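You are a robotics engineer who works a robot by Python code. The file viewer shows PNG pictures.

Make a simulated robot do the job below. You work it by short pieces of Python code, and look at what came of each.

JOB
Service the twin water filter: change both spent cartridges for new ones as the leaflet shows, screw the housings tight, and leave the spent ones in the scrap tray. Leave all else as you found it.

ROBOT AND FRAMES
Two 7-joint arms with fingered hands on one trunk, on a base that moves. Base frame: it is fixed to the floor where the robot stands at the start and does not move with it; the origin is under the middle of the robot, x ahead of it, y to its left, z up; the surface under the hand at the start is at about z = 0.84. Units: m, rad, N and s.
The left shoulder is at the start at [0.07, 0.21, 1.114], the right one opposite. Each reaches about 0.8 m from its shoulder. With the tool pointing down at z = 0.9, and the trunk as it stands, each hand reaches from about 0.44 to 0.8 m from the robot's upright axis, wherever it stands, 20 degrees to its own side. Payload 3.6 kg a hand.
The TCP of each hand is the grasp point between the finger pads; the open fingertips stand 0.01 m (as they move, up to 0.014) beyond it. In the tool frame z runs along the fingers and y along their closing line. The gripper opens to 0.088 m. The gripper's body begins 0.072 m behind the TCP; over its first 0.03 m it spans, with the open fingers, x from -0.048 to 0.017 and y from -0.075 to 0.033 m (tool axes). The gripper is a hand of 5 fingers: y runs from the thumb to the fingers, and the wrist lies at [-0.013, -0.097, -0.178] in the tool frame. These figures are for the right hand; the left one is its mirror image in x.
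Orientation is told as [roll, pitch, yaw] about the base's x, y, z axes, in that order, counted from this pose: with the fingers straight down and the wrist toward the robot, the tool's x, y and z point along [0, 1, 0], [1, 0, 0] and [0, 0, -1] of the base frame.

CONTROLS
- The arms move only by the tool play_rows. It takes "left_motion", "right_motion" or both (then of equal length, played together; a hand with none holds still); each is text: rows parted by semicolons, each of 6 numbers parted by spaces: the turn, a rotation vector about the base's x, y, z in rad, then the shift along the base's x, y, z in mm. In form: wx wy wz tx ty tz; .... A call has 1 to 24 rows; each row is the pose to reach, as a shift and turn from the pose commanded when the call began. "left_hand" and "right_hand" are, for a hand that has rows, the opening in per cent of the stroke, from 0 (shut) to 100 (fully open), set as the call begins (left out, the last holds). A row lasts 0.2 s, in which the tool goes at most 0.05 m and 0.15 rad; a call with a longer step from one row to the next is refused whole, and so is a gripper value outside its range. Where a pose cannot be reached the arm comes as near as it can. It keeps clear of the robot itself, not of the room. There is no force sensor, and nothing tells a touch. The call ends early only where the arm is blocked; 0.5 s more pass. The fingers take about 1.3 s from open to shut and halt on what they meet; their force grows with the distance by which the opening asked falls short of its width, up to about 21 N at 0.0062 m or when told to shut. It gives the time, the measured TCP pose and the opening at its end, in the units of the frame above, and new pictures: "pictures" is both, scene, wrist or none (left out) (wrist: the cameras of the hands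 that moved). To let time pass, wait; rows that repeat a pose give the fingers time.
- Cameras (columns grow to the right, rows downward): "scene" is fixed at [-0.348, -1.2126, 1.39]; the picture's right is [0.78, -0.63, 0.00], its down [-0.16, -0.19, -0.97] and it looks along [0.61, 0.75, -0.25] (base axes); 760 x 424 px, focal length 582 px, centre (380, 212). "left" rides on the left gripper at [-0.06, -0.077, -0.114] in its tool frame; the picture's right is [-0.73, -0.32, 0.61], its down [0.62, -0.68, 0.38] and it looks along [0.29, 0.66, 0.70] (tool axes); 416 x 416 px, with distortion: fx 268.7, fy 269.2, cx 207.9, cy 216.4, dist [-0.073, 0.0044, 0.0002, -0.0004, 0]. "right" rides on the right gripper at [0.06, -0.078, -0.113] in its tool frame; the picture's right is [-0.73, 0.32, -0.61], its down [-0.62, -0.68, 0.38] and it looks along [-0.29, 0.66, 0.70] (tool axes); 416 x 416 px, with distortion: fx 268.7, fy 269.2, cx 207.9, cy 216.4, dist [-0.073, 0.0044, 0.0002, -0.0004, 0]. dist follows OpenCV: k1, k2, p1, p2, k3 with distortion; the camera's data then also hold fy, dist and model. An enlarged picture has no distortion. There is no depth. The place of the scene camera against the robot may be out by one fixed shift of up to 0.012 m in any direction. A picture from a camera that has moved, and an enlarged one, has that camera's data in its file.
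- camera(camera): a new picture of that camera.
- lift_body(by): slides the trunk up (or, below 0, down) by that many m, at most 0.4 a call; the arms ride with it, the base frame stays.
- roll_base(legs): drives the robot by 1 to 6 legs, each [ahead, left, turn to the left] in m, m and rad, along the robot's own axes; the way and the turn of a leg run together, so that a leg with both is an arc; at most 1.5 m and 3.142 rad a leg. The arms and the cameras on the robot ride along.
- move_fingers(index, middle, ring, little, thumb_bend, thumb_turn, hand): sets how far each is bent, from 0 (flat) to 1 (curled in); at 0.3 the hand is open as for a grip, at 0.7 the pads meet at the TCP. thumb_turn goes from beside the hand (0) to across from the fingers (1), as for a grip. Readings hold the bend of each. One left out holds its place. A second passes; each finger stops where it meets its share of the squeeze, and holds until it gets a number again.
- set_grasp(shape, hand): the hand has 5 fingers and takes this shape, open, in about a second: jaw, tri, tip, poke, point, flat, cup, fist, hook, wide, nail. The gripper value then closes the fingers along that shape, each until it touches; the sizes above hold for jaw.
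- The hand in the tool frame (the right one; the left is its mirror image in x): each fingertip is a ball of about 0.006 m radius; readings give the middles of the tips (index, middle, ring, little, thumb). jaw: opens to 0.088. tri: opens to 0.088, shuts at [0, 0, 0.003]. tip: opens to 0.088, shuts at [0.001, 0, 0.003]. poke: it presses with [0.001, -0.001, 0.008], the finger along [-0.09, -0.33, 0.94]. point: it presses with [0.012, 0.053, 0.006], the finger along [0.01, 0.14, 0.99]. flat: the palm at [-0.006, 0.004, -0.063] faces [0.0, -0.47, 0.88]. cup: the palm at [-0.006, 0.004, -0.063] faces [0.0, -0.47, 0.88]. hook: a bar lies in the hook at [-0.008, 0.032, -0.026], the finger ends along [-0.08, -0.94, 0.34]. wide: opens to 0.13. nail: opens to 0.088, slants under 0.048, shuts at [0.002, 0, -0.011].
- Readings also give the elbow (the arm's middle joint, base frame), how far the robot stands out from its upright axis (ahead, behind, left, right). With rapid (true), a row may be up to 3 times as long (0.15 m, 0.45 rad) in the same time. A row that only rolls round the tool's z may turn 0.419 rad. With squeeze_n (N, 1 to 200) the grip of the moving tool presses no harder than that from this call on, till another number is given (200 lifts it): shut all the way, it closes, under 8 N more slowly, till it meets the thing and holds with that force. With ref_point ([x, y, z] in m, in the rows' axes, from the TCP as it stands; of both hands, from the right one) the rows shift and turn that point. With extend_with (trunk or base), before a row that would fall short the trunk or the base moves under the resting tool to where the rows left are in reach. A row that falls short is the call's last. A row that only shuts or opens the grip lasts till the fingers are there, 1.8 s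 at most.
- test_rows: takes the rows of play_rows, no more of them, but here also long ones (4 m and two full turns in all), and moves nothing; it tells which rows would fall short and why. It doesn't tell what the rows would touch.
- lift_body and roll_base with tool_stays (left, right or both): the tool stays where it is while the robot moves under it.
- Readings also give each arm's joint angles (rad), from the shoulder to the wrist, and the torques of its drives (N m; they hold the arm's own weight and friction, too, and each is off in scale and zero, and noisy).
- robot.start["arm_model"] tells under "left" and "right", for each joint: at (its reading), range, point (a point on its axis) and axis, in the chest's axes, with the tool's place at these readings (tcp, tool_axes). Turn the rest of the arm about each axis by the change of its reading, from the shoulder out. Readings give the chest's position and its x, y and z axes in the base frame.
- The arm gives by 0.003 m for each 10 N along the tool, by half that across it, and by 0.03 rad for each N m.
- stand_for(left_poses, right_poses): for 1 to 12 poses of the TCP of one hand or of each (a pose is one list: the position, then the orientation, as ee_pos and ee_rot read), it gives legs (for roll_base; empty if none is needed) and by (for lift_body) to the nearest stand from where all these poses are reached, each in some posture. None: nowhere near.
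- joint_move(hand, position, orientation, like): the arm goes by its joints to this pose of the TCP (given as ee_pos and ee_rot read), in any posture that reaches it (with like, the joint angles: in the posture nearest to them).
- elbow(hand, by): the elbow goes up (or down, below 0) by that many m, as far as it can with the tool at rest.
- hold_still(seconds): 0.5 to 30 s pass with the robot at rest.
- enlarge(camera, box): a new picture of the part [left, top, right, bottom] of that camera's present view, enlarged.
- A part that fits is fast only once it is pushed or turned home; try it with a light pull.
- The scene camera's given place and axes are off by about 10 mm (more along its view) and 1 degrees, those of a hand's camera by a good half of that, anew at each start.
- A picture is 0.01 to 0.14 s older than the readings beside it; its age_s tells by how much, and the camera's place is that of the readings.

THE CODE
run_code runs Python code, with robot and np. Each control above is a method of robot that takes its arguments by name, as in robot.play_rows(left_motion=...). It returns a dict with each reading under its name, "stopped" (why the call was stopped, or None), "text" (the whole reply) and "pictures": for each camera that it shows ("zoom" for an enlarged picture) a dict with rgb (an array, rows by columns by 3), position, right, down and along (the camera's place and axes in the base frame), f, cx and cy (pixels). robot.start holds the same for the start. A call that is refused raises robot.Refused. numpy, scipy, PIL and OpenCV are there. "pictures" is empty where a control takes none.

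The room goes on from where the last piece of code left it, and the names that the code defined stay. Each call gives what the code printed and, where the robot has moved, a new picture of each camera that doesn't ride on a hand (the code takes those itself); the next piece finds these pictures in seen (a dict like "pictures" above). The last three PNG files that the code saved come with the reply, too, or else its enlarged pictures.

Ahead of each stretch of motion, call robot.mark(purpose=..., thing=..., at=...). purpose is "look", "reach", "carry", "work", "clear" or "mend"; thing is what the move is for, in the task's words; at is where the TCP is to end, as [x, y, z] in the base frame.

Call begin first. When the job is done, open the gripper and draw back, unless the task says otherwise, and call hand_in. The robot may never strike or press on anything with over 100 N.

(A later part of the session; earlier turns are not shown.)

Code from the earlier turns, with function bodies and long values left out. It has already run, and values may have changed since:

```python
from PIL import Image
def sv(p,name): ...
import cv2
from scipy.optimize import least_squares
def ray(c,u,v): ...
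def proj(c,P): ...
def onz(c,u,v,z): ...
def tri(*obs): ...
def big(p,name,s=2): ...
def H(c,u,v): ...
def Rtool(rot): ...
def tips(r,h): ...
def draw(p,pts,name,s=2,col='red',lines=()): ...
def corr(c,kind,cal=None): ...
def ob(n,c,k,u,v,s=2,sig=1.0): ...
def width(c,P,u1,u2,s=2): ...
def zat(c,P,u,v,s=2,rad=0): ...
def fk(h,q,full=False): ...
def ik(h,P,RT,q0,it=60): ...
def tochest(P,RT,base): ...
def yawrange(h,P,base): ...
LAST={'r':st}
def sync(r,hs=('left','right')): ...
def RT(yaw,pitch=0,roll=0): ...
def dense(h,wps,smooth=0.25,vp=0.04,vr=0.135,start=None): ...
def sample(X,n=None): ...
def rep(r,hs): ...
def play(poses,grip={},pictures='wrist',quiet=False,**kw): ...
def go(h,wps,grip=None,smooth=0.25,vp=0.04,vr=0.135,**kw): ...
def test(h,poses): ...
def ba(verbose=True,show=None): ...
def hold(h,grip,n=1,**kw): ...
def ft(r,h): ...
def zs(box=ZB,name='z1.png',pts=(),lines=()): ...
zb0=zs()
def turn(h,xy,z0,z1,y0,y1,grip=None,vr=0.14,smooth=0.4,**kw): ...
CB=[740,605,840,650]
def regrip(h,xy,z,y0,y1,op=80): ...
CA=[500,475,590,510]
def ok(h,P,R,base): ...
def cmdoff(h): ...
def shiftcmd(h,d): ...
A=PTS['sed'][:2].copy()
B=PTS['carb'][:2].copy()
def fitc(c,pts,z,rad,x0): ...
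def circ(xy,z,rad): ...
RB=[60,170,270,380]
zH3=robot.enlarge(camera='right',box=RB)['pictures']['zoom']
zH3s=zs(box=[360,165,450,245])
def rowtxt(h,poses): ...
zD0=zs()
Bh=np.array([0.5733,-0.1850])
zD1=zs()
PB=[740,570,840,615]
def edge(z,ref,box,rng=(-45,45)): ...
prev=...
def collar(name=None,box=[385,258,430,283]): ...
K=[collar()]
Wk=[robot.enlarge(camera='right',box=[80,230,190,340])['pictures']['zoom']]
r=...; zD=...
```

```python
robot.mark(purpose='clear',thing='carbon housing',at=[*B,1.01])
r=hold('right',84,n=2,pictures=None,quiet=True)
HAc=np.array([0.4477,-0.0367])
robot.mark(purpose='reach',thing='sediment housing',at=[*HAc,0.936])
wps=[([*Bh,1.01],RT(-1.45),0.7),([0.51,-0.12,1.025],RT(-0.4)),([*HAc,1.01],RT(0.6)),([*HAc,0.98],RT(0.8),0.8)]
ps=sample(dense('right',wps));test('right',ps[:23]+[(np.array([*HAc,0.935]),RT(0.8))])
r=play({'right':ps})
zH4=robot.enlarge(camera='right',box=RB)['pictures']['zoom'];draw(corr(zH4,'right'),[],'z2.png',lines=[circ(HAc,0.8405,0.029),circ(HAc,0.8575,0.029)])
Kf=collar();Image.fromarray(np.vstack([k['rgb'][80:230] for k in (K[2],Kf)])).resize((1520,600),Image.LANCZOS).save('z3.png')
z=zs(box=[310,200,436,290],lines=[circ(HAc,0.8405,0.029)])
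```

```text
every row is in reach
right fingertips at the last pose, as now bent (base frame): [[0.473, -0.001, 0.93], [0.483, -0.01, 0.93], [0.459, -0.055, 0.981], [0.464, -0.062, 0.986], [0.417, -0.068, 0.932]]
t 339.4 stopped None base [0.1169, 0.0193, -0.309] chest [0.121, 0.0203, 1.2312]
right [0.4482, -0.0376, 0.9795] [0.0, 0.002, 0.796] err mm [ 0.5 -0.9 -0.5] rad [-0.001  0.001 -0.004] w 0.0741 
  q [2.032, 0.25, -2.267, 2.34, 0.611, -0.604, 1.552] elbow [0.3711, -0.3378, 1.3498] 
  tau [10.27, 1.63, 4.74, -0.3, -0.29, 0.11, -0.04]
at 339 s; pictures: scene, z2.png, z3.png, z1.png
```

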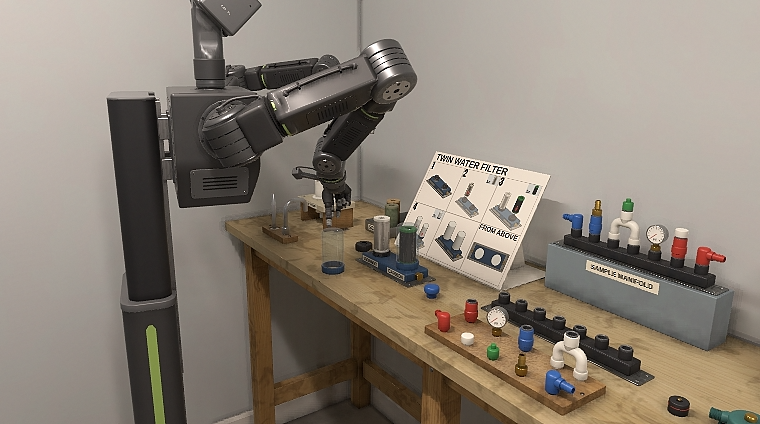

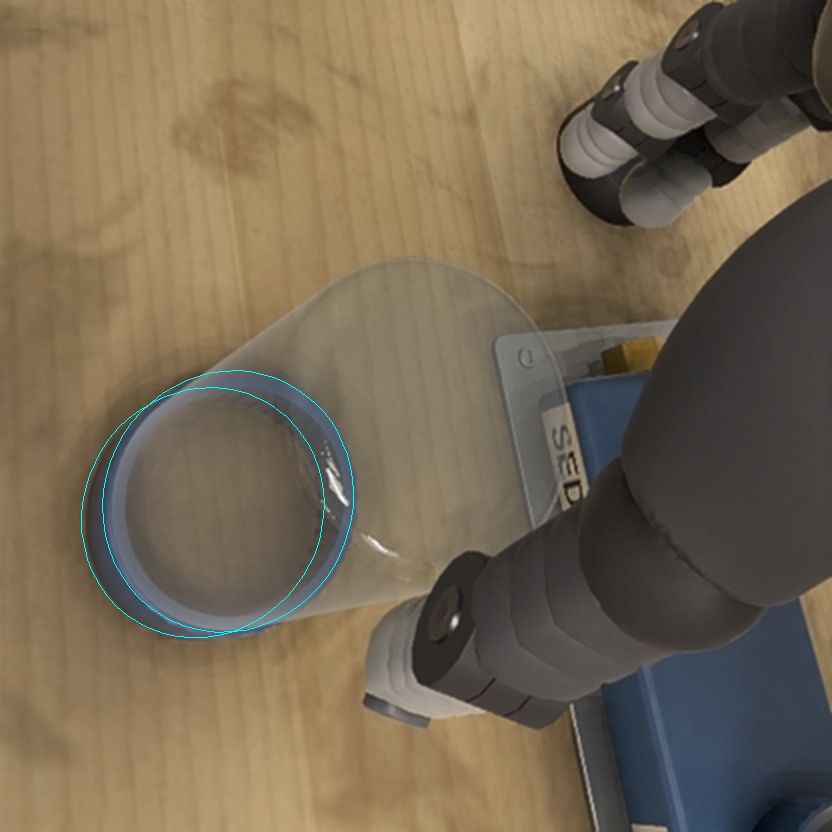

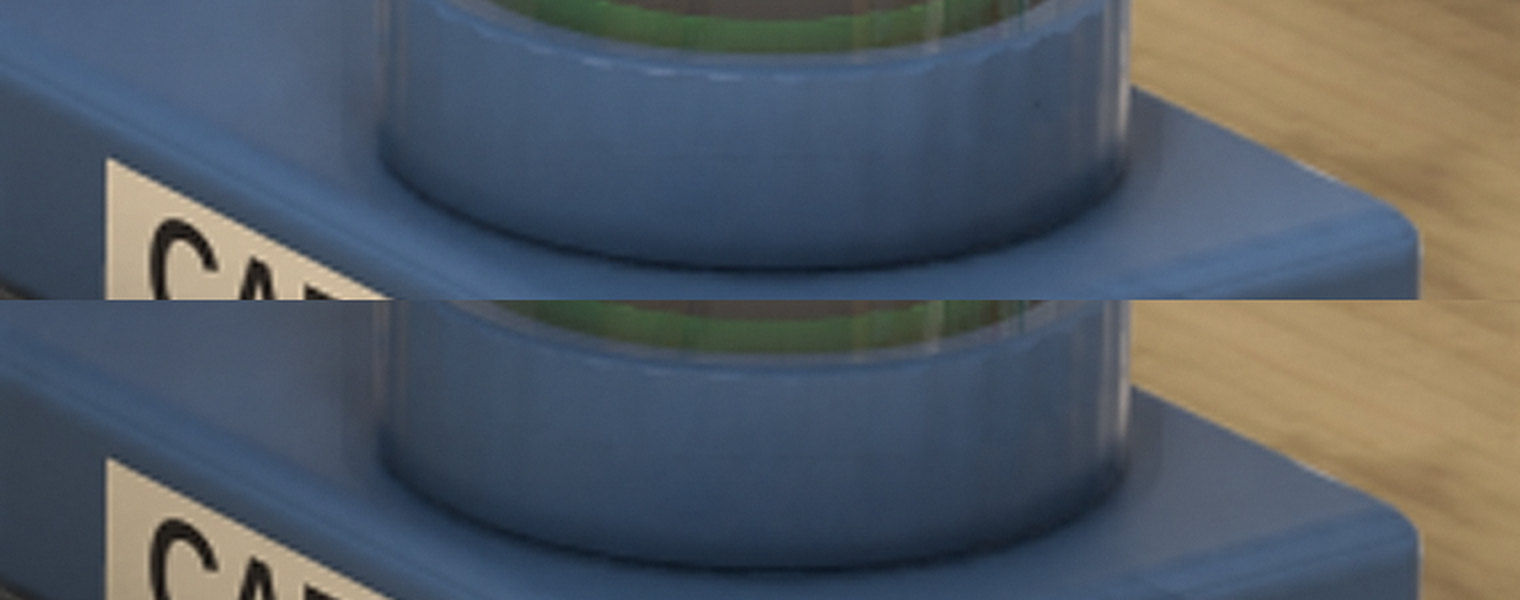

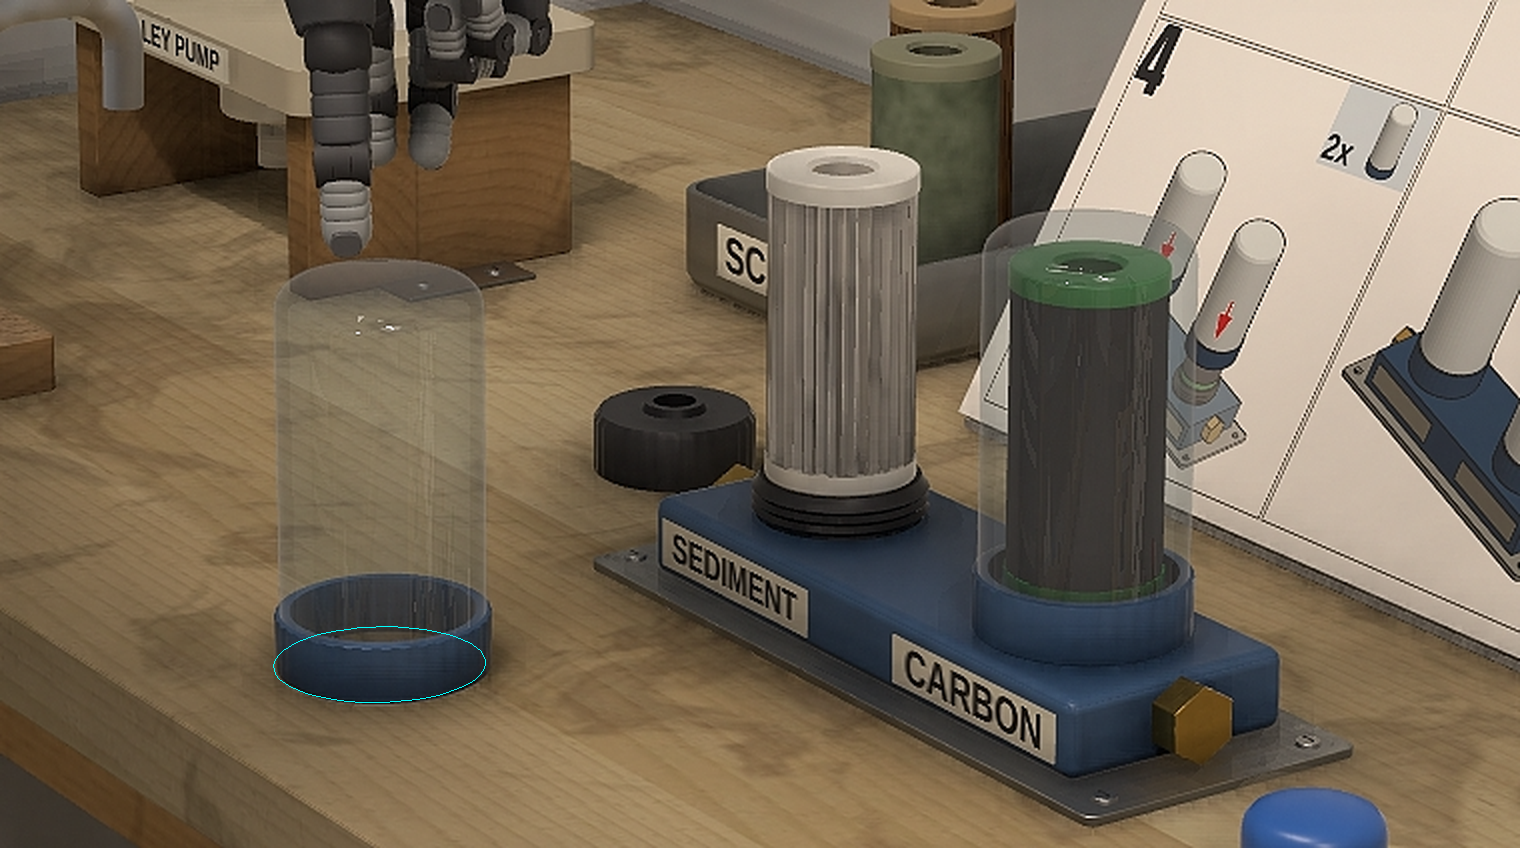

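```python
Hg=HAc+np.array([0.0014,0.0004])
r=go('right',[([*Hg,0.9360],RT(0.8))],vp=0.025,pictures=None,quiet=True)
r=hold('right',0,n=2);ft(r,'right');rHg=r
robot.mark(purpose='carry',thing='sediment housing',at=[*A,0.972])
Ah=A+np.array([0.0001,-0.0004])
wps=[([*Hg,0.96],RT(0.8),0.5),([0.465,-0.04,1.06],RT(0.95)),([0.54,-0.062,1.10],RT(1.3)),([*Ah,1.095],RT(1.5),0.7),([*Ah,1.073],RT(1.6),0.5)]
ps=sample(dense('right',wps));test('right',ps)
r=play({'right':ps});ft(r,'right');rH=r
zH5=robot.enlarge(camera='right',box=RB)['pictures']['zoom'];big(zH5,'z2.png')
zH5s=zs(box=[360,165,450,245])
test('right',[(np.array([*A,1.0]),RT(1.9))]+[(np.array([*A,.97]),RT(y)) for y in (2.0,2.1,2.2,2.3,2.4,2.5)])
test('right',[(np.array([*A,.97]),RT(y)) for y in (2.1,1.5,1,.5,0,-.5,-1,-1.1,-1.2,-1.3,-1.4,-1.5,-1.6)])
```

```text
t 342.2 stopped None base [0.1169, 0.0193, -0.309] chest [0.1212, 0.0202, 1.2312]
right [0.4494, -0.0366, 0.9334] [0.0, 0.002, 0.796] err mm [ 0.3 -0.3 -2.6] rad [-0.001  0.001 -0.004] w 0.0473 
  q [1.854, 0.243, -2.29, 2.278, 0.475, -0.672, 1.546] elbow [0.3889, -0.3415, 1.2978] 
  tau [11.69, 0.4, 5.21, 0.51, -0.25, 0.03, 0.06]
 tips [[0.0079, 0.0301, 0.0032], [-0.0063, 0.0307, 0.0029], [-0.0216, -0.0061, -0.0487], [-0.0296, -0.0071, -0.0542], [0.0003, -0.0325, 0.0026]] bend [0.48, 0.48, 0.97, 0.98, 0.49, 1.0]
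every row is in reach
right fingertips at the last pose, as now bent (base frame): [[0.572, -0.043, 1.069], [0.587, -0.042, 1.069], [0.601, -0.078, 1.122], [0.61, -0.079, 1.126], [0.581, -0.105, 1.069]]
t 345.2 stopped None base [0.1169, 0.0193, -0.309] chest [0.1225, 0.0207, 1.2285]
right [0.5795, -0.0737, 1.0718] [-0.003, -0.004, 1.597] err mm [-0.8 -0.6 -1.2] rad [ 0.004 -0.003 -0.003] w 0.0451 
  q [2.217, 0.093, -2.45, 1.536, 0.089, 0.789, 1.566] elbow [0.3667, -0.2931, 1.3969] 
  tau [13.72, 2.2, 4.35, -3.03, 0.32, 0.09, 0.09]
 tips [[0.0074, 0.0303, 0.0044], [-0.0063, 0.0307, 0.0029], [-0.0212, -0.0056, -0.0534], [-0.032, -0.0058, -0.0588], [0.0005, -0.0307, 0.0027]] bend [0.48, 0.48, 1.0, 1.0, 0.52, 1.0]
every row is in reach
right fingertips at the last pose, as now bent (base frame): [[0.552, -0.06, 0.965], [0.56, -0.048, 0.966], [0.597, -0.059, 1.023], [0.604, -0.051, 1.028], [0.605, -0.091, 0.966]]
right hand would fall short: row 13 (row 13: the arm would meet the robot's body; short by 0.0 m and 0.052 rad; the last pose is in reach with the trunk moved by 0.05 m; with extend_with the robot looks for a place from which the rows are in reach)
right fingertips at the last pose, as now bent (base frame): [[0.586, -0.103, 0.965], [0.572, -0.103, 0.966], [0.56, -0.067, 1.023], [0.55, -0.065, 1.028], [0.581, -0.041, 0.966]]
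at 345 s; pictures: scene, z2.png, z1.png
```

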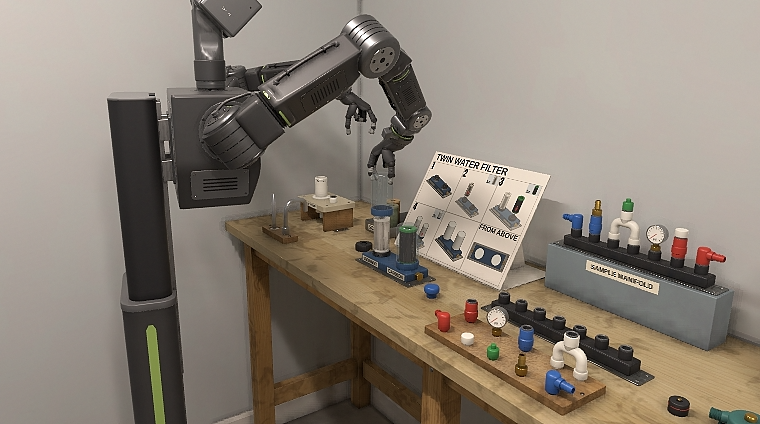

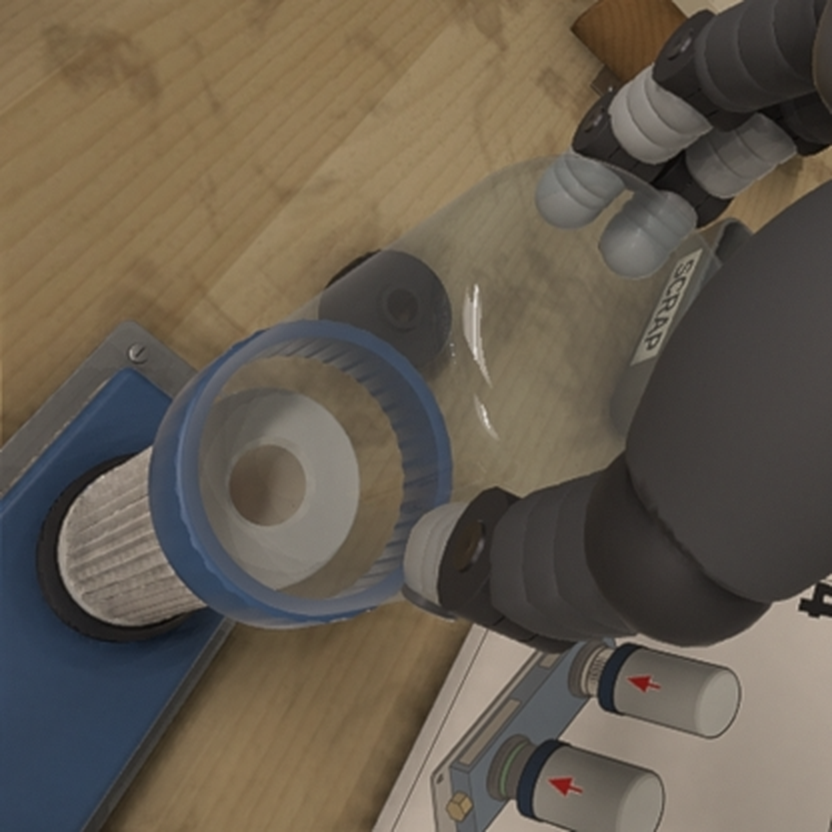

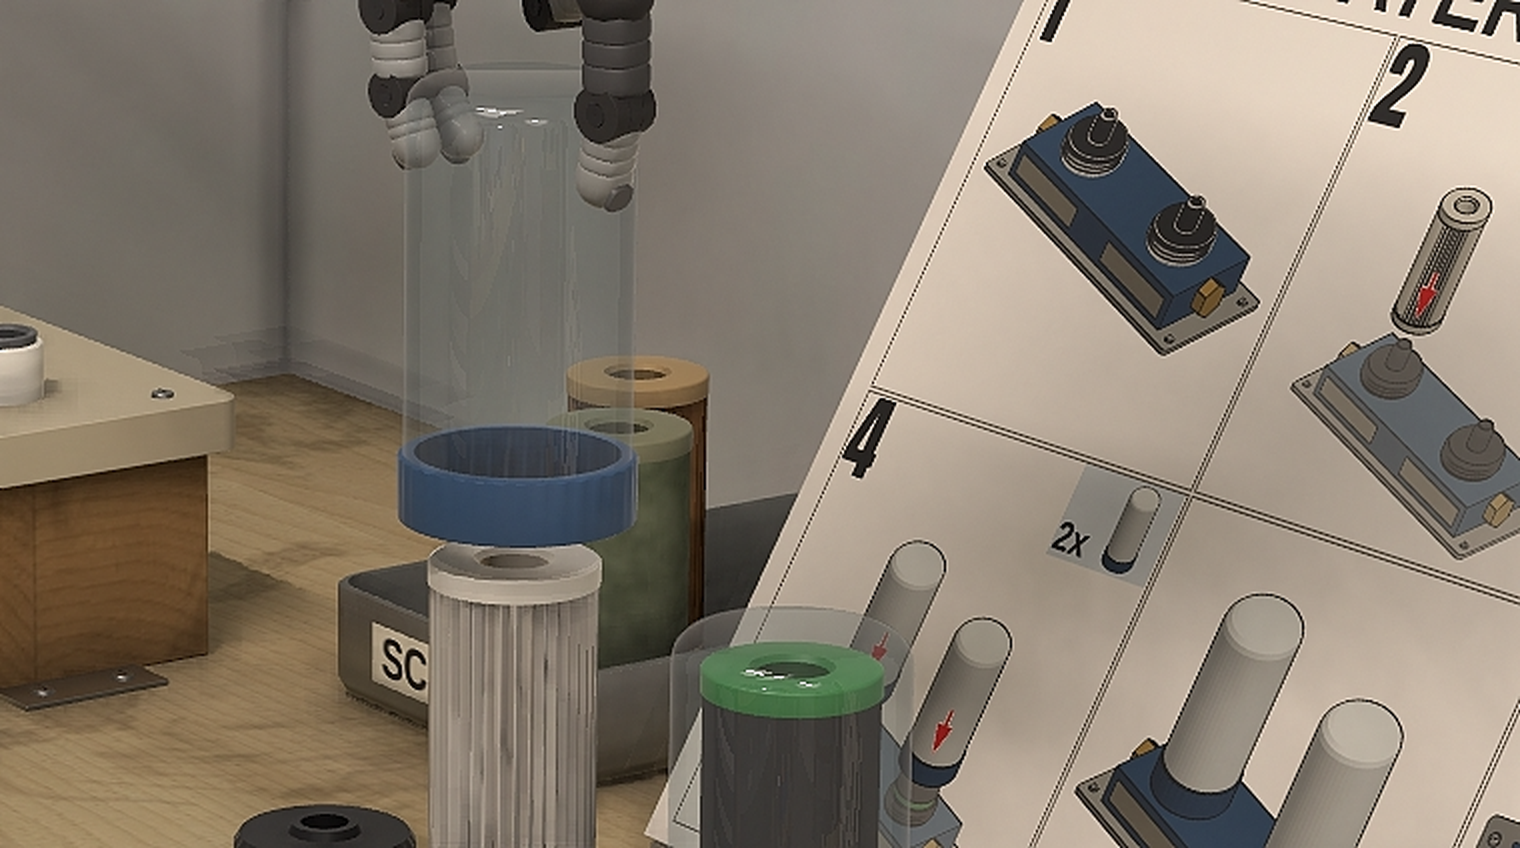

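```python
def collarpos(zw,wpts,zsn,uc,vf,x0):
    c=corr(zw,'right');cs=corr(zsn,'scene')
    def res(x):
        P=np.array([onz(c,u/2,v/2,x[2]+dz)[:2] for u,v,dz in wpts]);r=list((np.linalg.norm(P-x[:2],axis=1)-0.029)/0.0005)
        q=proj(cs,circ(x[:2],x[2],0.0293))*2
        r+=[((q[:,0].min()+q[:,0].max())/2-uc)/2,(q[:,1].max()-vf)/2];return r
    s=least_squares(res,x0,x_scale=0.001);return s.x.round(4),np.round(s.fun,1)
print(collarpos(zH3,[(131,490,0),(150,410,0),(160,580,0),(255,629,0),(157,480,.017),(300,321,.017),(436,470,.017),(300,620,.017)],zH3s,793,674,[*B,.976]))
print(collarpos(zH5,[(149,480,0),(168,410,0),(180,580,0),(275,628,0),(178,480,.017),(315,320,.017),(453,470,.017),(315,620,.017)],zH5s,518,546,[*A,.978]))
print('cart top',onz(corr(zH5,'right'),268/2,484/2,0.9683),A)
```

```text
(array([ 0.5718, -0.185 ,  0.976 ]), array([-0.6,  0.7,  0.1,  0.2,  0.3,  0.7,  0.2, -0.4, -1.1, -0.3]))
(array([ 0.5811, -0.0722,  0.9793]), array([-0.4,  0.4, -0. , -0. , -0.1,  0.1, -0.4, -0.3, -0.7,  0.1]))
cart top [ 0.58012233 -0.07213744  0.9683    ] [ 0.58024415 -0.0727458 ]
at 345 s; pictures: none, as the robot has not moved
```

```python
Ah=Ah+np.array([-0.0006,0.0])
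r=go('right',[([*Ah,1.052],RT(1.65),0.3),([*Ah,0.99],RT(2.4),0.75),([*Ah,0.9693],RT(2.4),0.15)],smooth=0.15);ft(r,'right')
zE0=zs();print(edge(zE0,zb0,CA,(-25,5)))
big(robot.enlarge(camera='right',box=RB)['pictures']['zoom'],'z2.png')
test('right',[(np.array([*Ah,.968]),RT(y)) for y in np.linspace(2.4,-1.5,24)[1:]])
```

```text
t 348.5 stopped None base [0.1169, 0.0193, -0.309] chest [0.1218, 0.0212, 1.2257]
right [0.5806, -0.0729, 0.9689] [0.002, -0.003, 2.401] err mm [ 0.9  0.2 -0.4] rad [0.001 0.004 0.001] w 0.044 
  q [1.698, 0.0, -2.122, 1.061, -0.513, 1.363, 1.175] elbow [0.4199, -0.2708, 1.2484] 
  tau [15.56, 1.29, 5.84, -1.77, 0.52, -0.03, 0.01]
 tips [[0.0065, 0.0304, 0.0029], [-0.0074, 0.0292, 0.0023], [-0.0208, -0.0048, -0.0557], [-0.0318, -0.0036, -0.0598], [0.0009, -0.0301, 0.0026]] bend [0.48, 0.48, 1.0, 1.0, 0.54, 0.99]
(7.73, 221.9)
every row is in reach
right fingertips at the last pose, as now bent (base frame): [[0.589, -0.102, 0.964], [0.575, -0.103, 0.964], [0.559, -0.07, 1.022], [0.549, -0.071, 1.027], [0.579, -0.042, 0.964]]
at 348 s; pictures: scene, z1.png, z2.png
```

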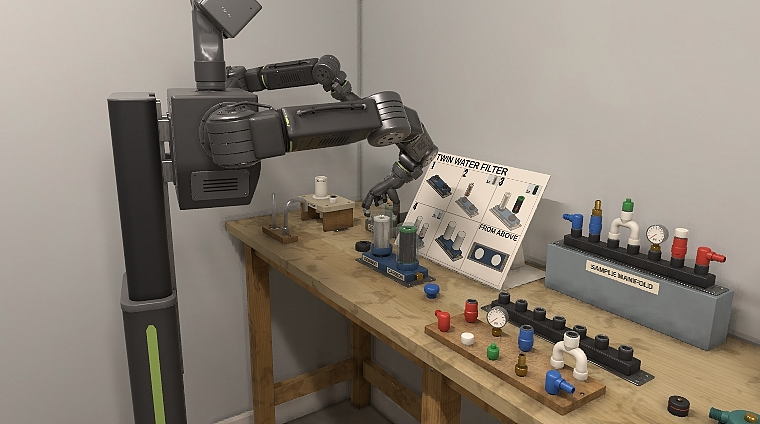

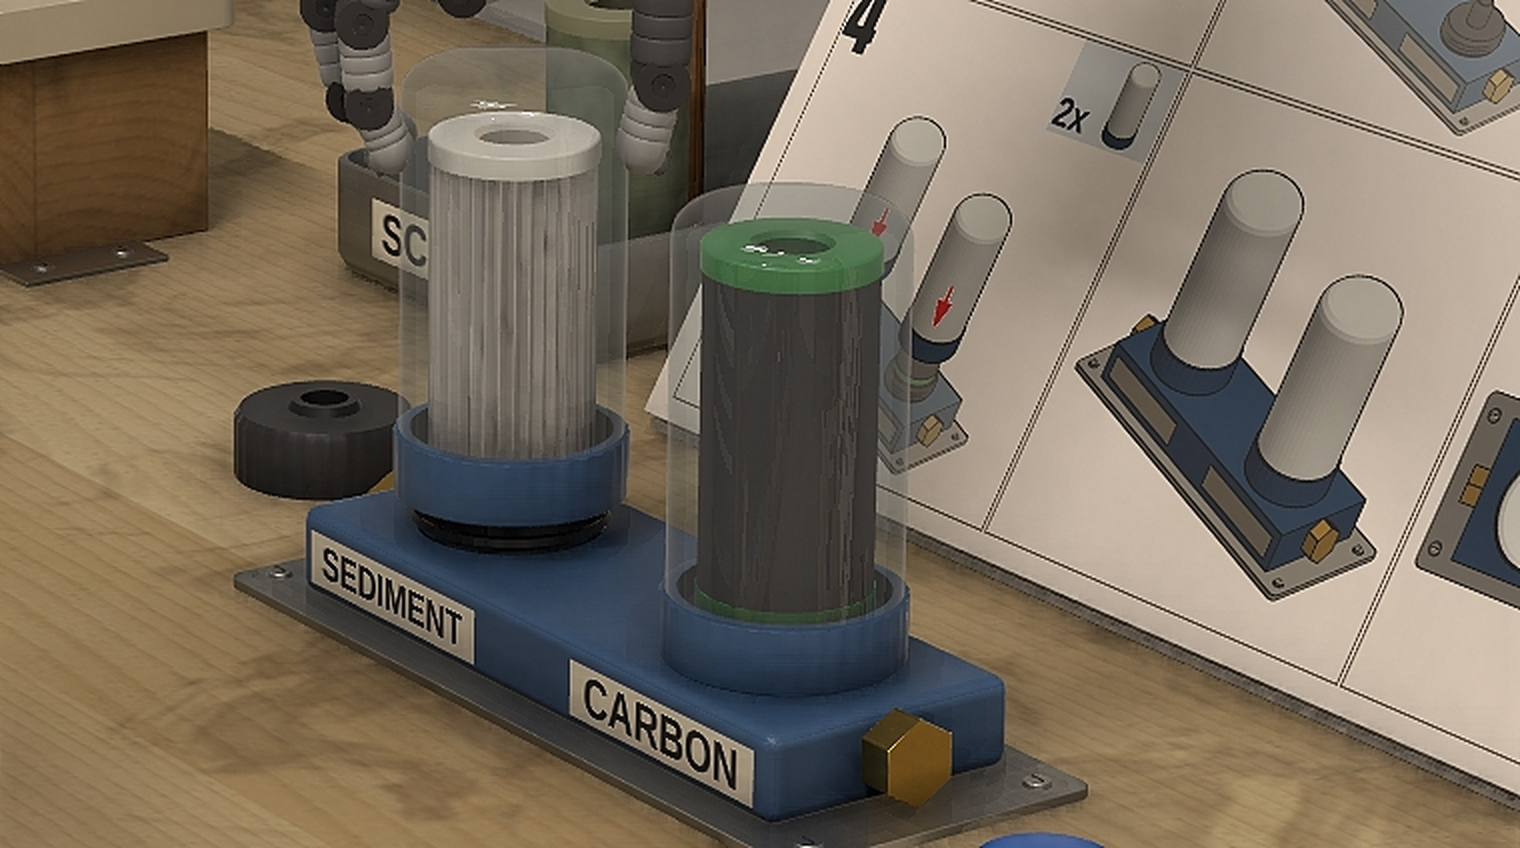

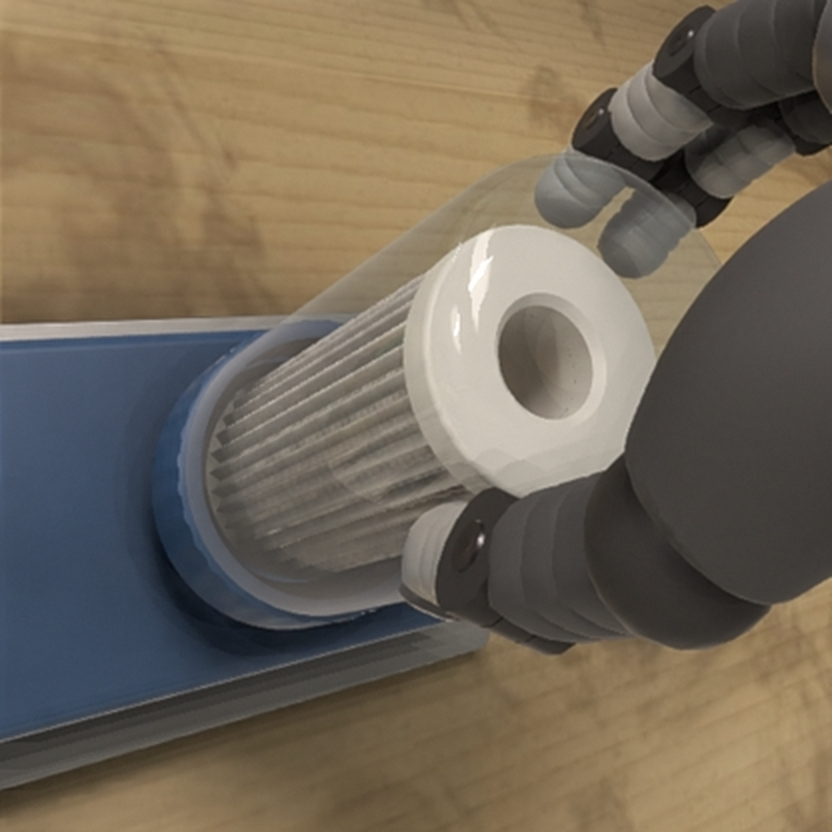

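```python
robot.mark(purpose='work',thing='sediment housing (screw on)',at=[*A,0.96])
Ah=np.array([0.5800,-0.0730]);PA=[470,445,560,485]
r=turn('right',Ah,0.9690,0.9670,2.4,-1.4,smooth=0.3);ft(r,'right')
zE1=zs();print(edge(zE1,zE0,PA,(-5,25)))
```

```text
t 355.7 stopped None base [0.117, 0.0193, -0.309] chest [0.1226, 0.0209, 1.2296]
right [0.5814, -0.0729, 0.9669] [-0.004, -0.002, -1.398] err mm [ 1.4  0.1 -0.1] rad [-0.003  0.004  0.002] w 0.0436 
  q [1.969, -0.314, -2.297, 1.447, 1.815, -1.407, 2.639] elbow [0.4154, -0.1719, 1.3221] 
  tau [12.38, 3.32, 3.06, -1.3, 0.46, -1.22, -0.09]
 tips [[0.008, 0.0294, 0.0026], [-0.0057, 0.0304, 0.0032], [-0.0208, -0.0048, -0.0557], [-0.0318, -0.0036, -0.0598], [0.001, -0.0316, 0.0021]] bend [0.49, 0.49, 1.0, 1.0, 0.55, 1.0]
(-1.72, 8.4)
at 356 s; pictures: scene, z1.png
```

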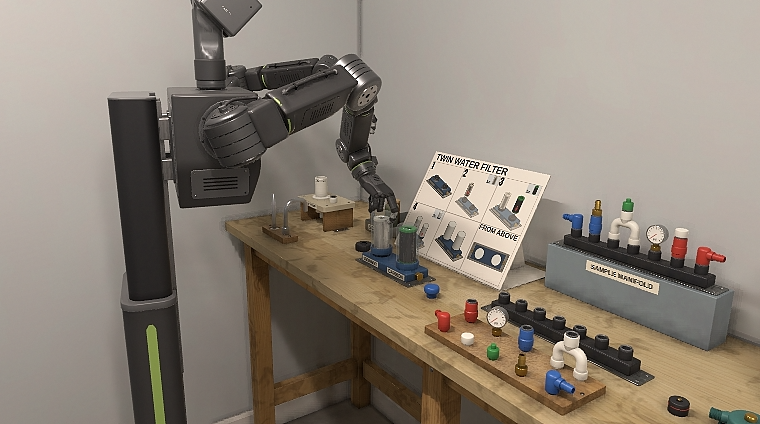

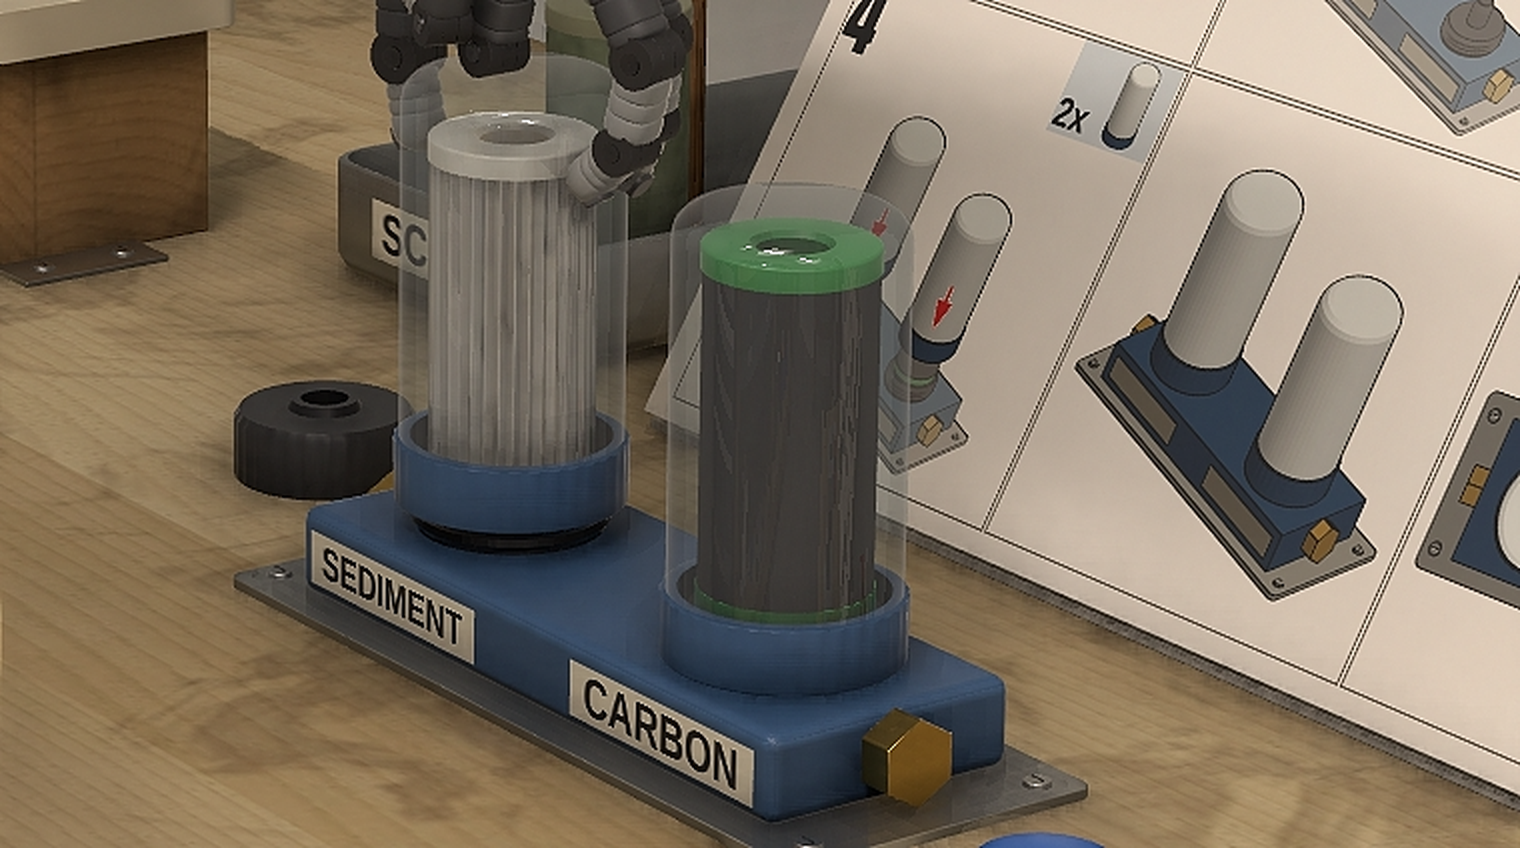

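```python
def reach_ok(h,xy,z,y0,y1):
    t=robot.test_rows(**{h+'_motion':rowtxt(h,[(np.array([*xy,z]),RT(y)) for y in np.linspace(y0,y1,16)[1:]])})['text']
    if not t.startswith('every'): print(t)
    return t.startswith('every')
prev=-1.72
for k in range(1,4):
    z0=0.9712-0.0018*k
    if not reach_ok('right',Ah,z0,-1.4,2.45):break
    r=regrip('right',Ah,z0,-1.4,2.4)
    if r['stopped'] or not reach_ok('right',Ah,z0,2.4,-1.4):break
    r=turn('right',Ah,z0,z0-0.002,2.4,-1.4,smooth=0.3,quiet=True)
    if r['stopped']:break
    zE=zs();e=edge(zE,zE0,PA,(-5,25));print(k+1,r['time'],e,r['right_ee_pos'],r['right_ee_rot'],r['right_grip_width'],r['right_joint torques'])
    d=prev-e[0];prev=e[0]
    if d<1.3 or d>2.4:break
rep(r,['right']);ft(r,'right')
```

```text
right hand would fall short: row 7, 8, 9, 10, 11, 12, 13, 14, 15 (row 7: joint 3, 5 at its end (1 is at the shoulder); short by 0.001 m and 0.192 rad; another posture of the arm reaches the last pose; with extend_with the robot looks for a place from which the rows are in reach)
right fingertips at the last pose, as now bent (base frame): [[0.593, -0.102, 0.964], [0.577, -0.105, 0.965], [0.558, -0.07, 1.017], [0.549, -0.071, 1.022], [0.575, -0.042, 0.966]]
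t 362.0 stopped None base [0.1169, 0.0193, -0.309] chest [0.1215, 0.0204, 1.2317]
right [0.5809, -0.0729, 0.9681] [-0.005, -0.003, 2.397] err mm [ 0.9  0.1 -1.3] rad [ 0.006 -0.001 -0.003] w 0.0496 
  q [1.621, 0.035, -1.986, 1.054, 2.478, -1.401, -1.904] elbow [0.42, -0.279, 1.2353] 
  tau [15.15, 0.4, 5.68, -0.65, 0.56, -0.05, 0.08]
 tips [[0.0082, 0.0303, 0.0043], [-0.0086, 0.0311, 0.0022], [-0.0218, -0.0058, -0.0497], [-0.0298, -0.0072, -0.0544], [-0.0003, -0.0311, 0.0021]] bend [0.47, 0.48, 0.97, 0.98, 0.49, 1.0]
at 362 s; pictures: scene
```

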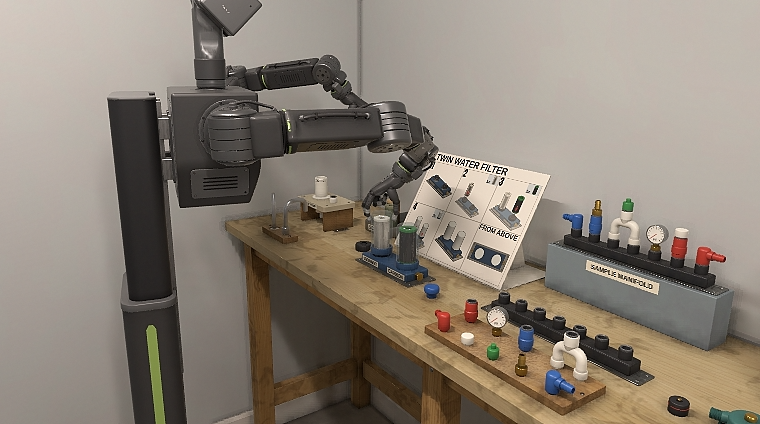

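```python
def tt(ys,z=0.9685):
    t=robot.test_rows(right_motion=rowtxt('right',[(np.array([*Ah,z]),RT(y)) for y in ys]))['text'];print(np.round(ys[-1],2),len(ys),t.split('\n')[0][:260])
tt(np.linspace(2.4,-1.4,25)[1:]);tt(np.linspace(2.4,-0.9,25)[1:]);tt(np.linspace(2.4,0.5,15)[1:]);tt(np.linspace(2.4,1.0,11)[1:]);tt(np.linspace(2.4,-1.4,11)[1:]);tt(np.linspace(2.4,-1.4,14)[1:])
# my model: wrist pitch along the stroke for several elbow heights
base=(0.1169,0.0193,-0.309,1.2317)
q=np.array(LAST['r']['right_joint angles'])
for y in np.arange(2.4,-1.5,-0.3):
    for yy in np.linspace(y+0.3,y,4)[1:] if y<2.39 else [y]:
        q,e=ik('right',*tochest([*Ah,0.9685],RT(yy),base),q,30)
    p,R,pts,ax=fk('right',q,True);print(round(y,1),q.round(2),round(e,4),round(pts[3][2]+base[3],3))
```

```text
-1.4 24 right hand would fall short: row 11, 12, 13, 14, 15, 16, 17, 18, 19, 20, 21, 22, 23, 24 (row 11: joint 3, 5 at its end (1 is at the shoulder); short by 0.001 m and 0.175 rad; another posture of the arm reaches the last pose; with extend_with the robot looks fo
-0.9 24 right hand would fall short: row 12, 13, 14, 15, 16, 17, 18, 19, 20, 21, 22, 23, 24 (row 12: joint 3, 5 at its end (1 is at the shoulder); short by 0.001 m and 0.07 rad; another posture of the arm reaches the last pose; with extend_with the robot looks for a p
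0.5 14 right hand would fall short: row 13, 14 (row 13: joint 3, 5 at its end (1 is at the shoulder); short by 0.002 m and 0.175 rad; another posture of the arm reaches the last pose; with extend_with the robot looks for a place from which the rows are in reach)
1.0 10 every row is in reach
-1.4 10 right hand would fall short: row 5, 6, 7, 8, 9, 10 (row 5: joint 3, 5 at its end (1 is at the shoulder); short by 0.001 m and 0.332 rad; another posture of the arm reaches the last pose; with extend_with the robot looks for a place from which the rows are in r
-1.4 13 right hand would fall short: row 6, 7, 8, 9, 10, 11, 12, 13 (row 6: joint 3, 5 at its end (1 is at the shoulder); short by 0.002 m and 0.157 rad; another posture of the arm reaches the last pose; with extend_with the robot looks for a place from which the rows
2.4 [ 1.65  0.   -2.07  1.03  2.56 -1.38 -1.95] 0.0001 1.244
2.1 [ 1.69  0.1  -2.09  1.2   2.6  -1.15 -1.71] 0.0 1.255
1.8 [ 1.75  0.18 -2.13  1.37  2.62 -0.89 -1.47] 0.0 1.271
1.5 [ 1.83  0.22 -2.22  1.53  2.62 -0.61 -1.2 ] 0.0 1.293
1.2 [ 1.95  0.19 -2.37  1.67  2.66 -0.31 -0.93] 0.0 1.326
0.9 [ 2.09  0.06 -2.53  1.8   2.79 -0.03 -0.67] 0.0 1.365
0.6 [ 2.08  0.08 -2.54  1.81  2.83  0.05 -0.51] 0.0315 1.363
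0.3 [ 2.06  0.12 -2.54  1.81  2.83  0.1  -0.32] 0.0661 1.356
0.0 [ 2.03  0.14 -2.54  1.8   2.83  0.12 -0.12] 0.1014 1.348
-0.3 [ 2.05  0.1  -2.54  1.7   2.83 -0.06  0.2 ] 0.1361 1.352
-0.6 [ 2.24 -0.37 -2.49  1.8   1.5  -0.79  2.38] 0.0 1.389
-0.9 [ 2.17 -0.37 -2.44  1.68  1.69 -1.01  2.43] 0.0 1.371
-1.2 [ 2.07 -0.37 -2.39  1.53  1.82 -1.21  2.53] 0.0 1.349
at 362 s; pictures: scene
```

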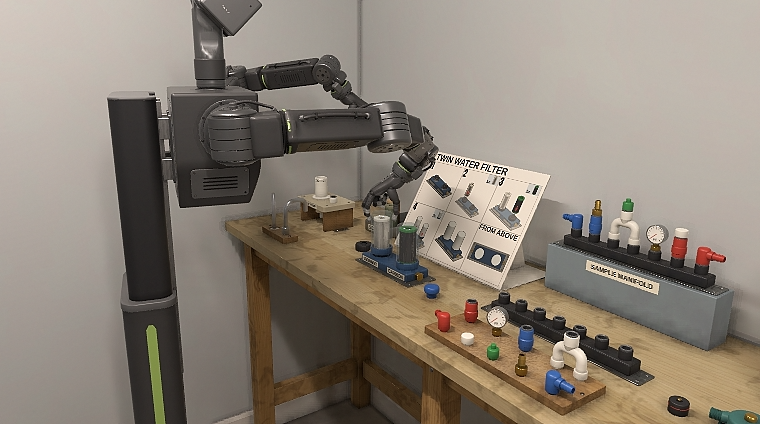

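```python
r=turn('right',Ah,0.9694,0.9691,2.4,1.8,smooth=0.15)
tt(np.linspace(1.8,-1.4,24)[1:])
```

```text
t 363.7 stopped None base [0.1169, 0.0193, -0.309] chest [0.1223, 0.0189, 1.2293]
right [0.5799, -0.0722, 0.9678] [-0.003, -0.006, 1.8] err mm [-0.1  0.8 -1.3] rad [ 0.007 -0.002 -0.   ] w 0.0442 
  q [1.604, 0.264, -1.89, 1.386, 2.316, -0.988, -1.293] elbow [0.3957, -0.3457, 1.2318] 
  tau [14.8, -0.03, 7.18, 0.11, 0.57, 0.35, 0.13]
-1.4 23 every row is in reach
at 364 s; pictures: scene
```

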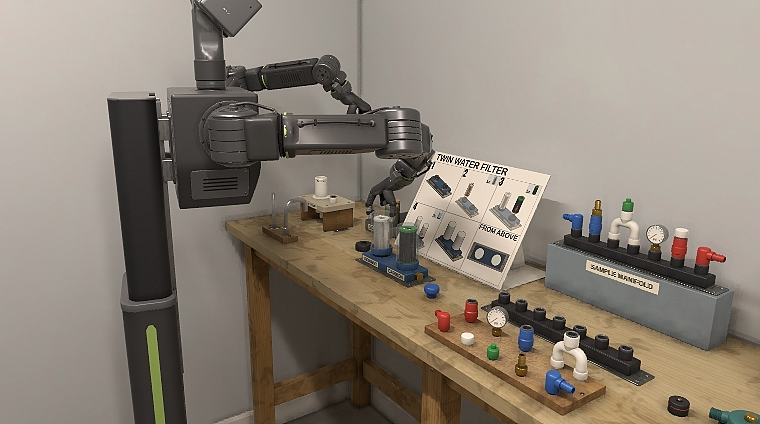

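```python
r=turn('right',Ah,0.9691,0.9674,1.8,-1.4,smooth=0.15,vr=0.145,quiet=True)
zE=zs();e=edge(zE,zE0,PA,(-5,25));print(2,r['time'],r['stopped'],e,r['right_ee_pos'],r['right_ee_rot'],r['right_joint angles']);prev=e[0]
for k in (2,3):
    if r['stopped']:break
    z0=0.9712-0.0018*k
    if not reach_ok('right',Ah,z0,-1.4,2.45):break
    r=regrip('right',Ah,z0,-1.4,2.4)
    if r['stopped']:break
    r=turn('right',Ah,z0,z0-0.0003,2.4,1.8,smooth=0.15,quiet=True,pictures=None)
    if r['stopped'] or not reach_ok('right',Ah,z0,1.8,-1.4):break
    r=turn('right',Ah,z0-0.0003,z0-0.002,1.8,-1.4,smooth=0.15,vr=0.145,quiet=True)
    if r['stopped']:break
    zE=zs();e=edge(zE,zE0,PA,(-5,25));print(k+1,r['time'],e,r['right_ee_pos'],r['right_ee_rot'],r['right_grip_width'],r['right_joint torques'])
    d=prev-e[0];prev=e[0]
    if d<1.3 or d>2.4:break
rep(r,['right']);ft(r,'right')
```

```text
2 369.2 None (-3.5, 7.1) [0.5798, -0.0723, 0.966] [0.0, -0.003, -1.405] [1.972, -0.314, -2.292, 1.449, 1.815, -1.41, 2.642]
3 383.1 (-5.09, 9.3) [0.5804, -0.0718, 0.9636] [-0.006, 0.0, -1.404] 0.0434 [12.2, 2.99, 3.69, -1.5, 0.38, -0.72, -0.03]
4 396.6 (-7.12, 100.5) [0.5808, -0.0714, 0.9625] [-0.004, -0.005, -1.404] 0.0438 [12.51, 2.89, 3.57, -1.78, 0.19, -0.82, 0.08]
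t 396.6 stopped None base [0.117, 0.0193, -0.309] chest [0.1227, 0.021, 1.2261]
right [0.5808, -0.0714, 0.9625] [-0.004, -0.005, -1.404] err mm [ 0.8  1.6 -1.3] rad [-0.006  0.003 -0.004] w 0.0438 
  q [1.96, -0.314, -2.292, 1.438, 1.81, -1.417, 2.641] elbow [0.413, -0.1743, 1.3167] 
  tau [12.51, 2.89, 3.57, -1.78, 0.19, -0.82, 0.08]
 tips [[0.0081, 0.029, 0.0034], [-0.0066, 0.0315, 0.0034], [-0.0212, -0.0043, -0.0541], [-0.0303, -0.0049, -0.0586], [0.0005, -0.0322, 0.0033]] bend [0.48, 0.47, 1.0, 1.0, 0.53, 1.0]
at 397 s; pictures: scene, z1.png
```

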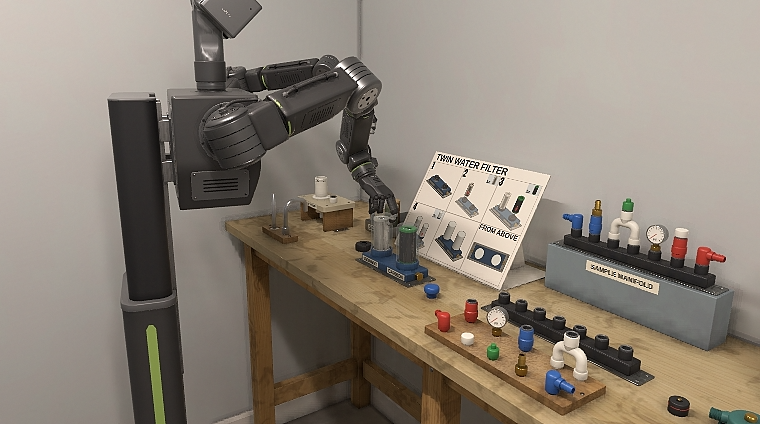

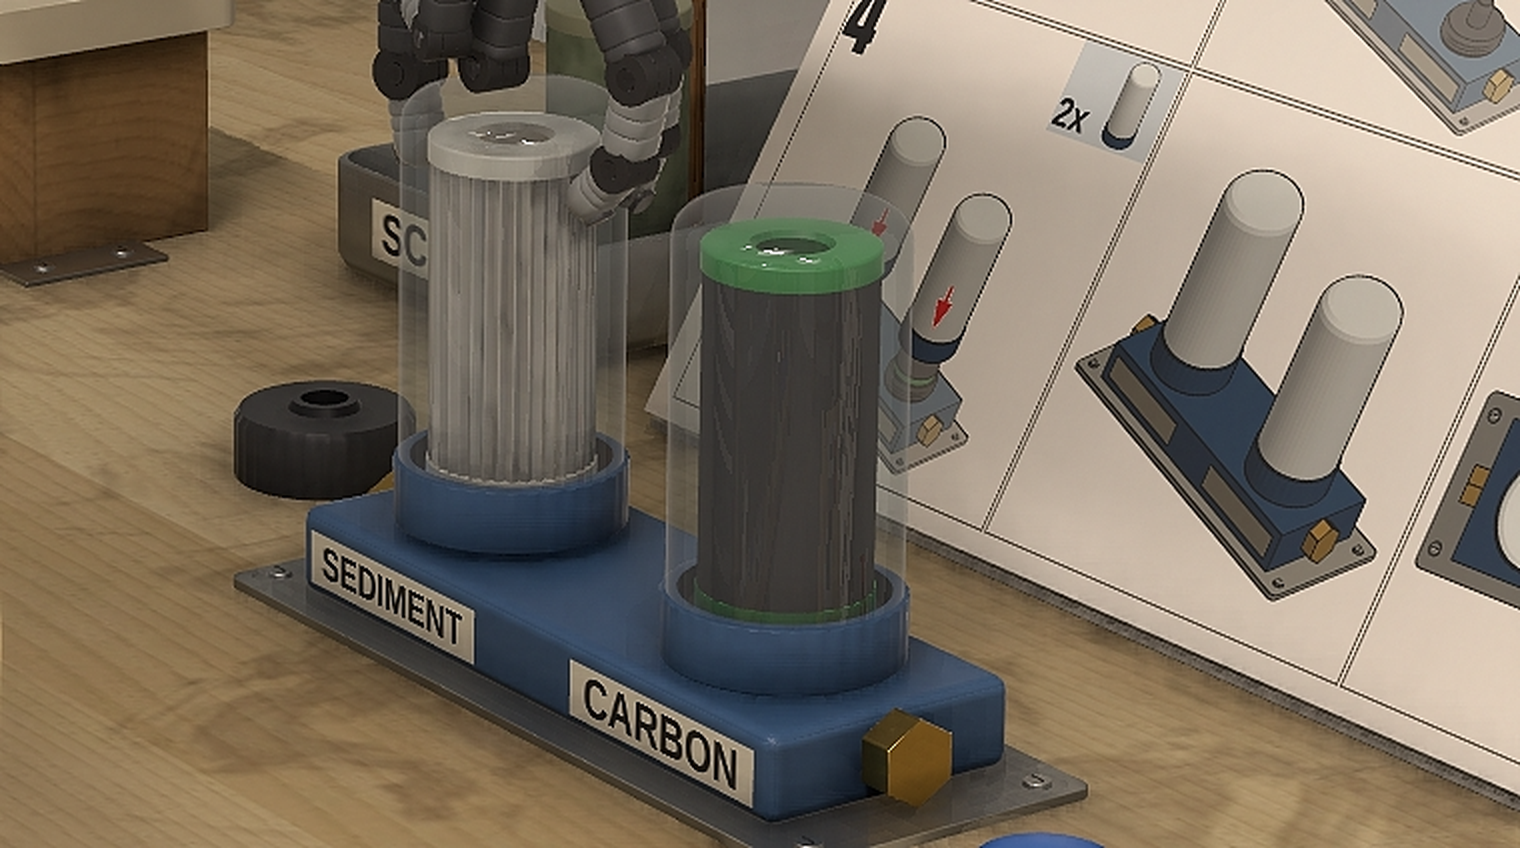

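```python
BXA=[360,240,405,265]
ytop=2.5 if reach_ok('right',Ah,0.964,-1.4,2.53) else 2.42
print(ytop)
r=regrip('right',Ah,0.9640,-1.4,ytop)
r=turn('right',Ah,0.9640,0.9637,ytop,1.8,smooth=0.15,quiet=True,pictures=None)
K=[]
if not r['stopped'] and reach_ok('right',Ah,0.962,1.8,-1.5):
    r=turn('right',Ah,0.9637,0.9622,1.8,-1.28,smooth=0.2);ft(r,'right')
    K.append(collar(box=BXA))
    if not r['stopped']:
        r=go('right',[([*Ah,0.962],RT(-1.5))],vr=0.08,smooth=0.1);ft(r,'right')
        K.append(collar(box=BXA))
    zE=zs();print(edge(zE,zE0,PA,(-5,25)),edge(zE,zb0,[470,500,560,570],(-5,5)))
    Image.fromarray(np.vstack([k['rgb'][100:350] for k in K])).resize((1520,500*len(K)),Image.LANCZOS).save('z2.png')
```

```text
2.5
t 410.8 stopped None base [0.117, 0.0193, -0.309] chest [0.1229, 0.0219, 1.2265]
right [0.5808, -0.0725, 0.962] [0.001, -0.006, -1.271] err mm [ 0.8  0.5 -0.2] rad [-0.005 -0.003  0.009] w 0.0429 
  q [1.944, -0.267, -2.251, 1.508, 1.682, -1.41, 2.601] elbow [0.4143, -0.1858, 1.3172] 
  tau [13.03, 3.9, 2.6, -1.94, 0.32, -1.48, 0.28]
 tips [[0.0092, 0.03, 0.0042], [-0.0058, 0.0319, 0.0035], [-0.0204, -0.004, -0.0548], [-0.0305, -0.0058, -0.0594], [-0.003, -0.031, 0.002]] bend [0.48, 0.47, 1.0, 1.0, 0.54, 1.0]
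t 412.3 stopped None base [0.1169, 0.0193, -0.309] chest [0.1232, 0.0212, 1.226]
right [0.5805, -0.0725, 0.9615] [-0.002, -0.007, -1.478] err mm [ 0.5  0.5 -0.5] rad [-0.007  0.001  0.022] w 0.0424 
  q [1.976, -0.358, -2.339, 1.391, 1.902, -1.405, 2.656] elbow [0.4122, -0.1614, 1.3185] 
  tau [11.31, 4.78, 3.26, -2.27, 0.74, -0.85, 0.64]
 tips [[0.0092, 0.0308, 0.0032], [-0.0064, 0.031, 0.0036], [-0.0204, -0.004, -0.0548], [-0.0305, -0.0058, -0.0594], [-0.0049, -0.0312, 0.0021]] bend [0.48, 0.47, 1.0, 1.0, 0.55, 1.0]
(-10.56, 149.1) (-0.12, 14.3)
at 412 s; pictures: scene, z1.png, z2.png
```

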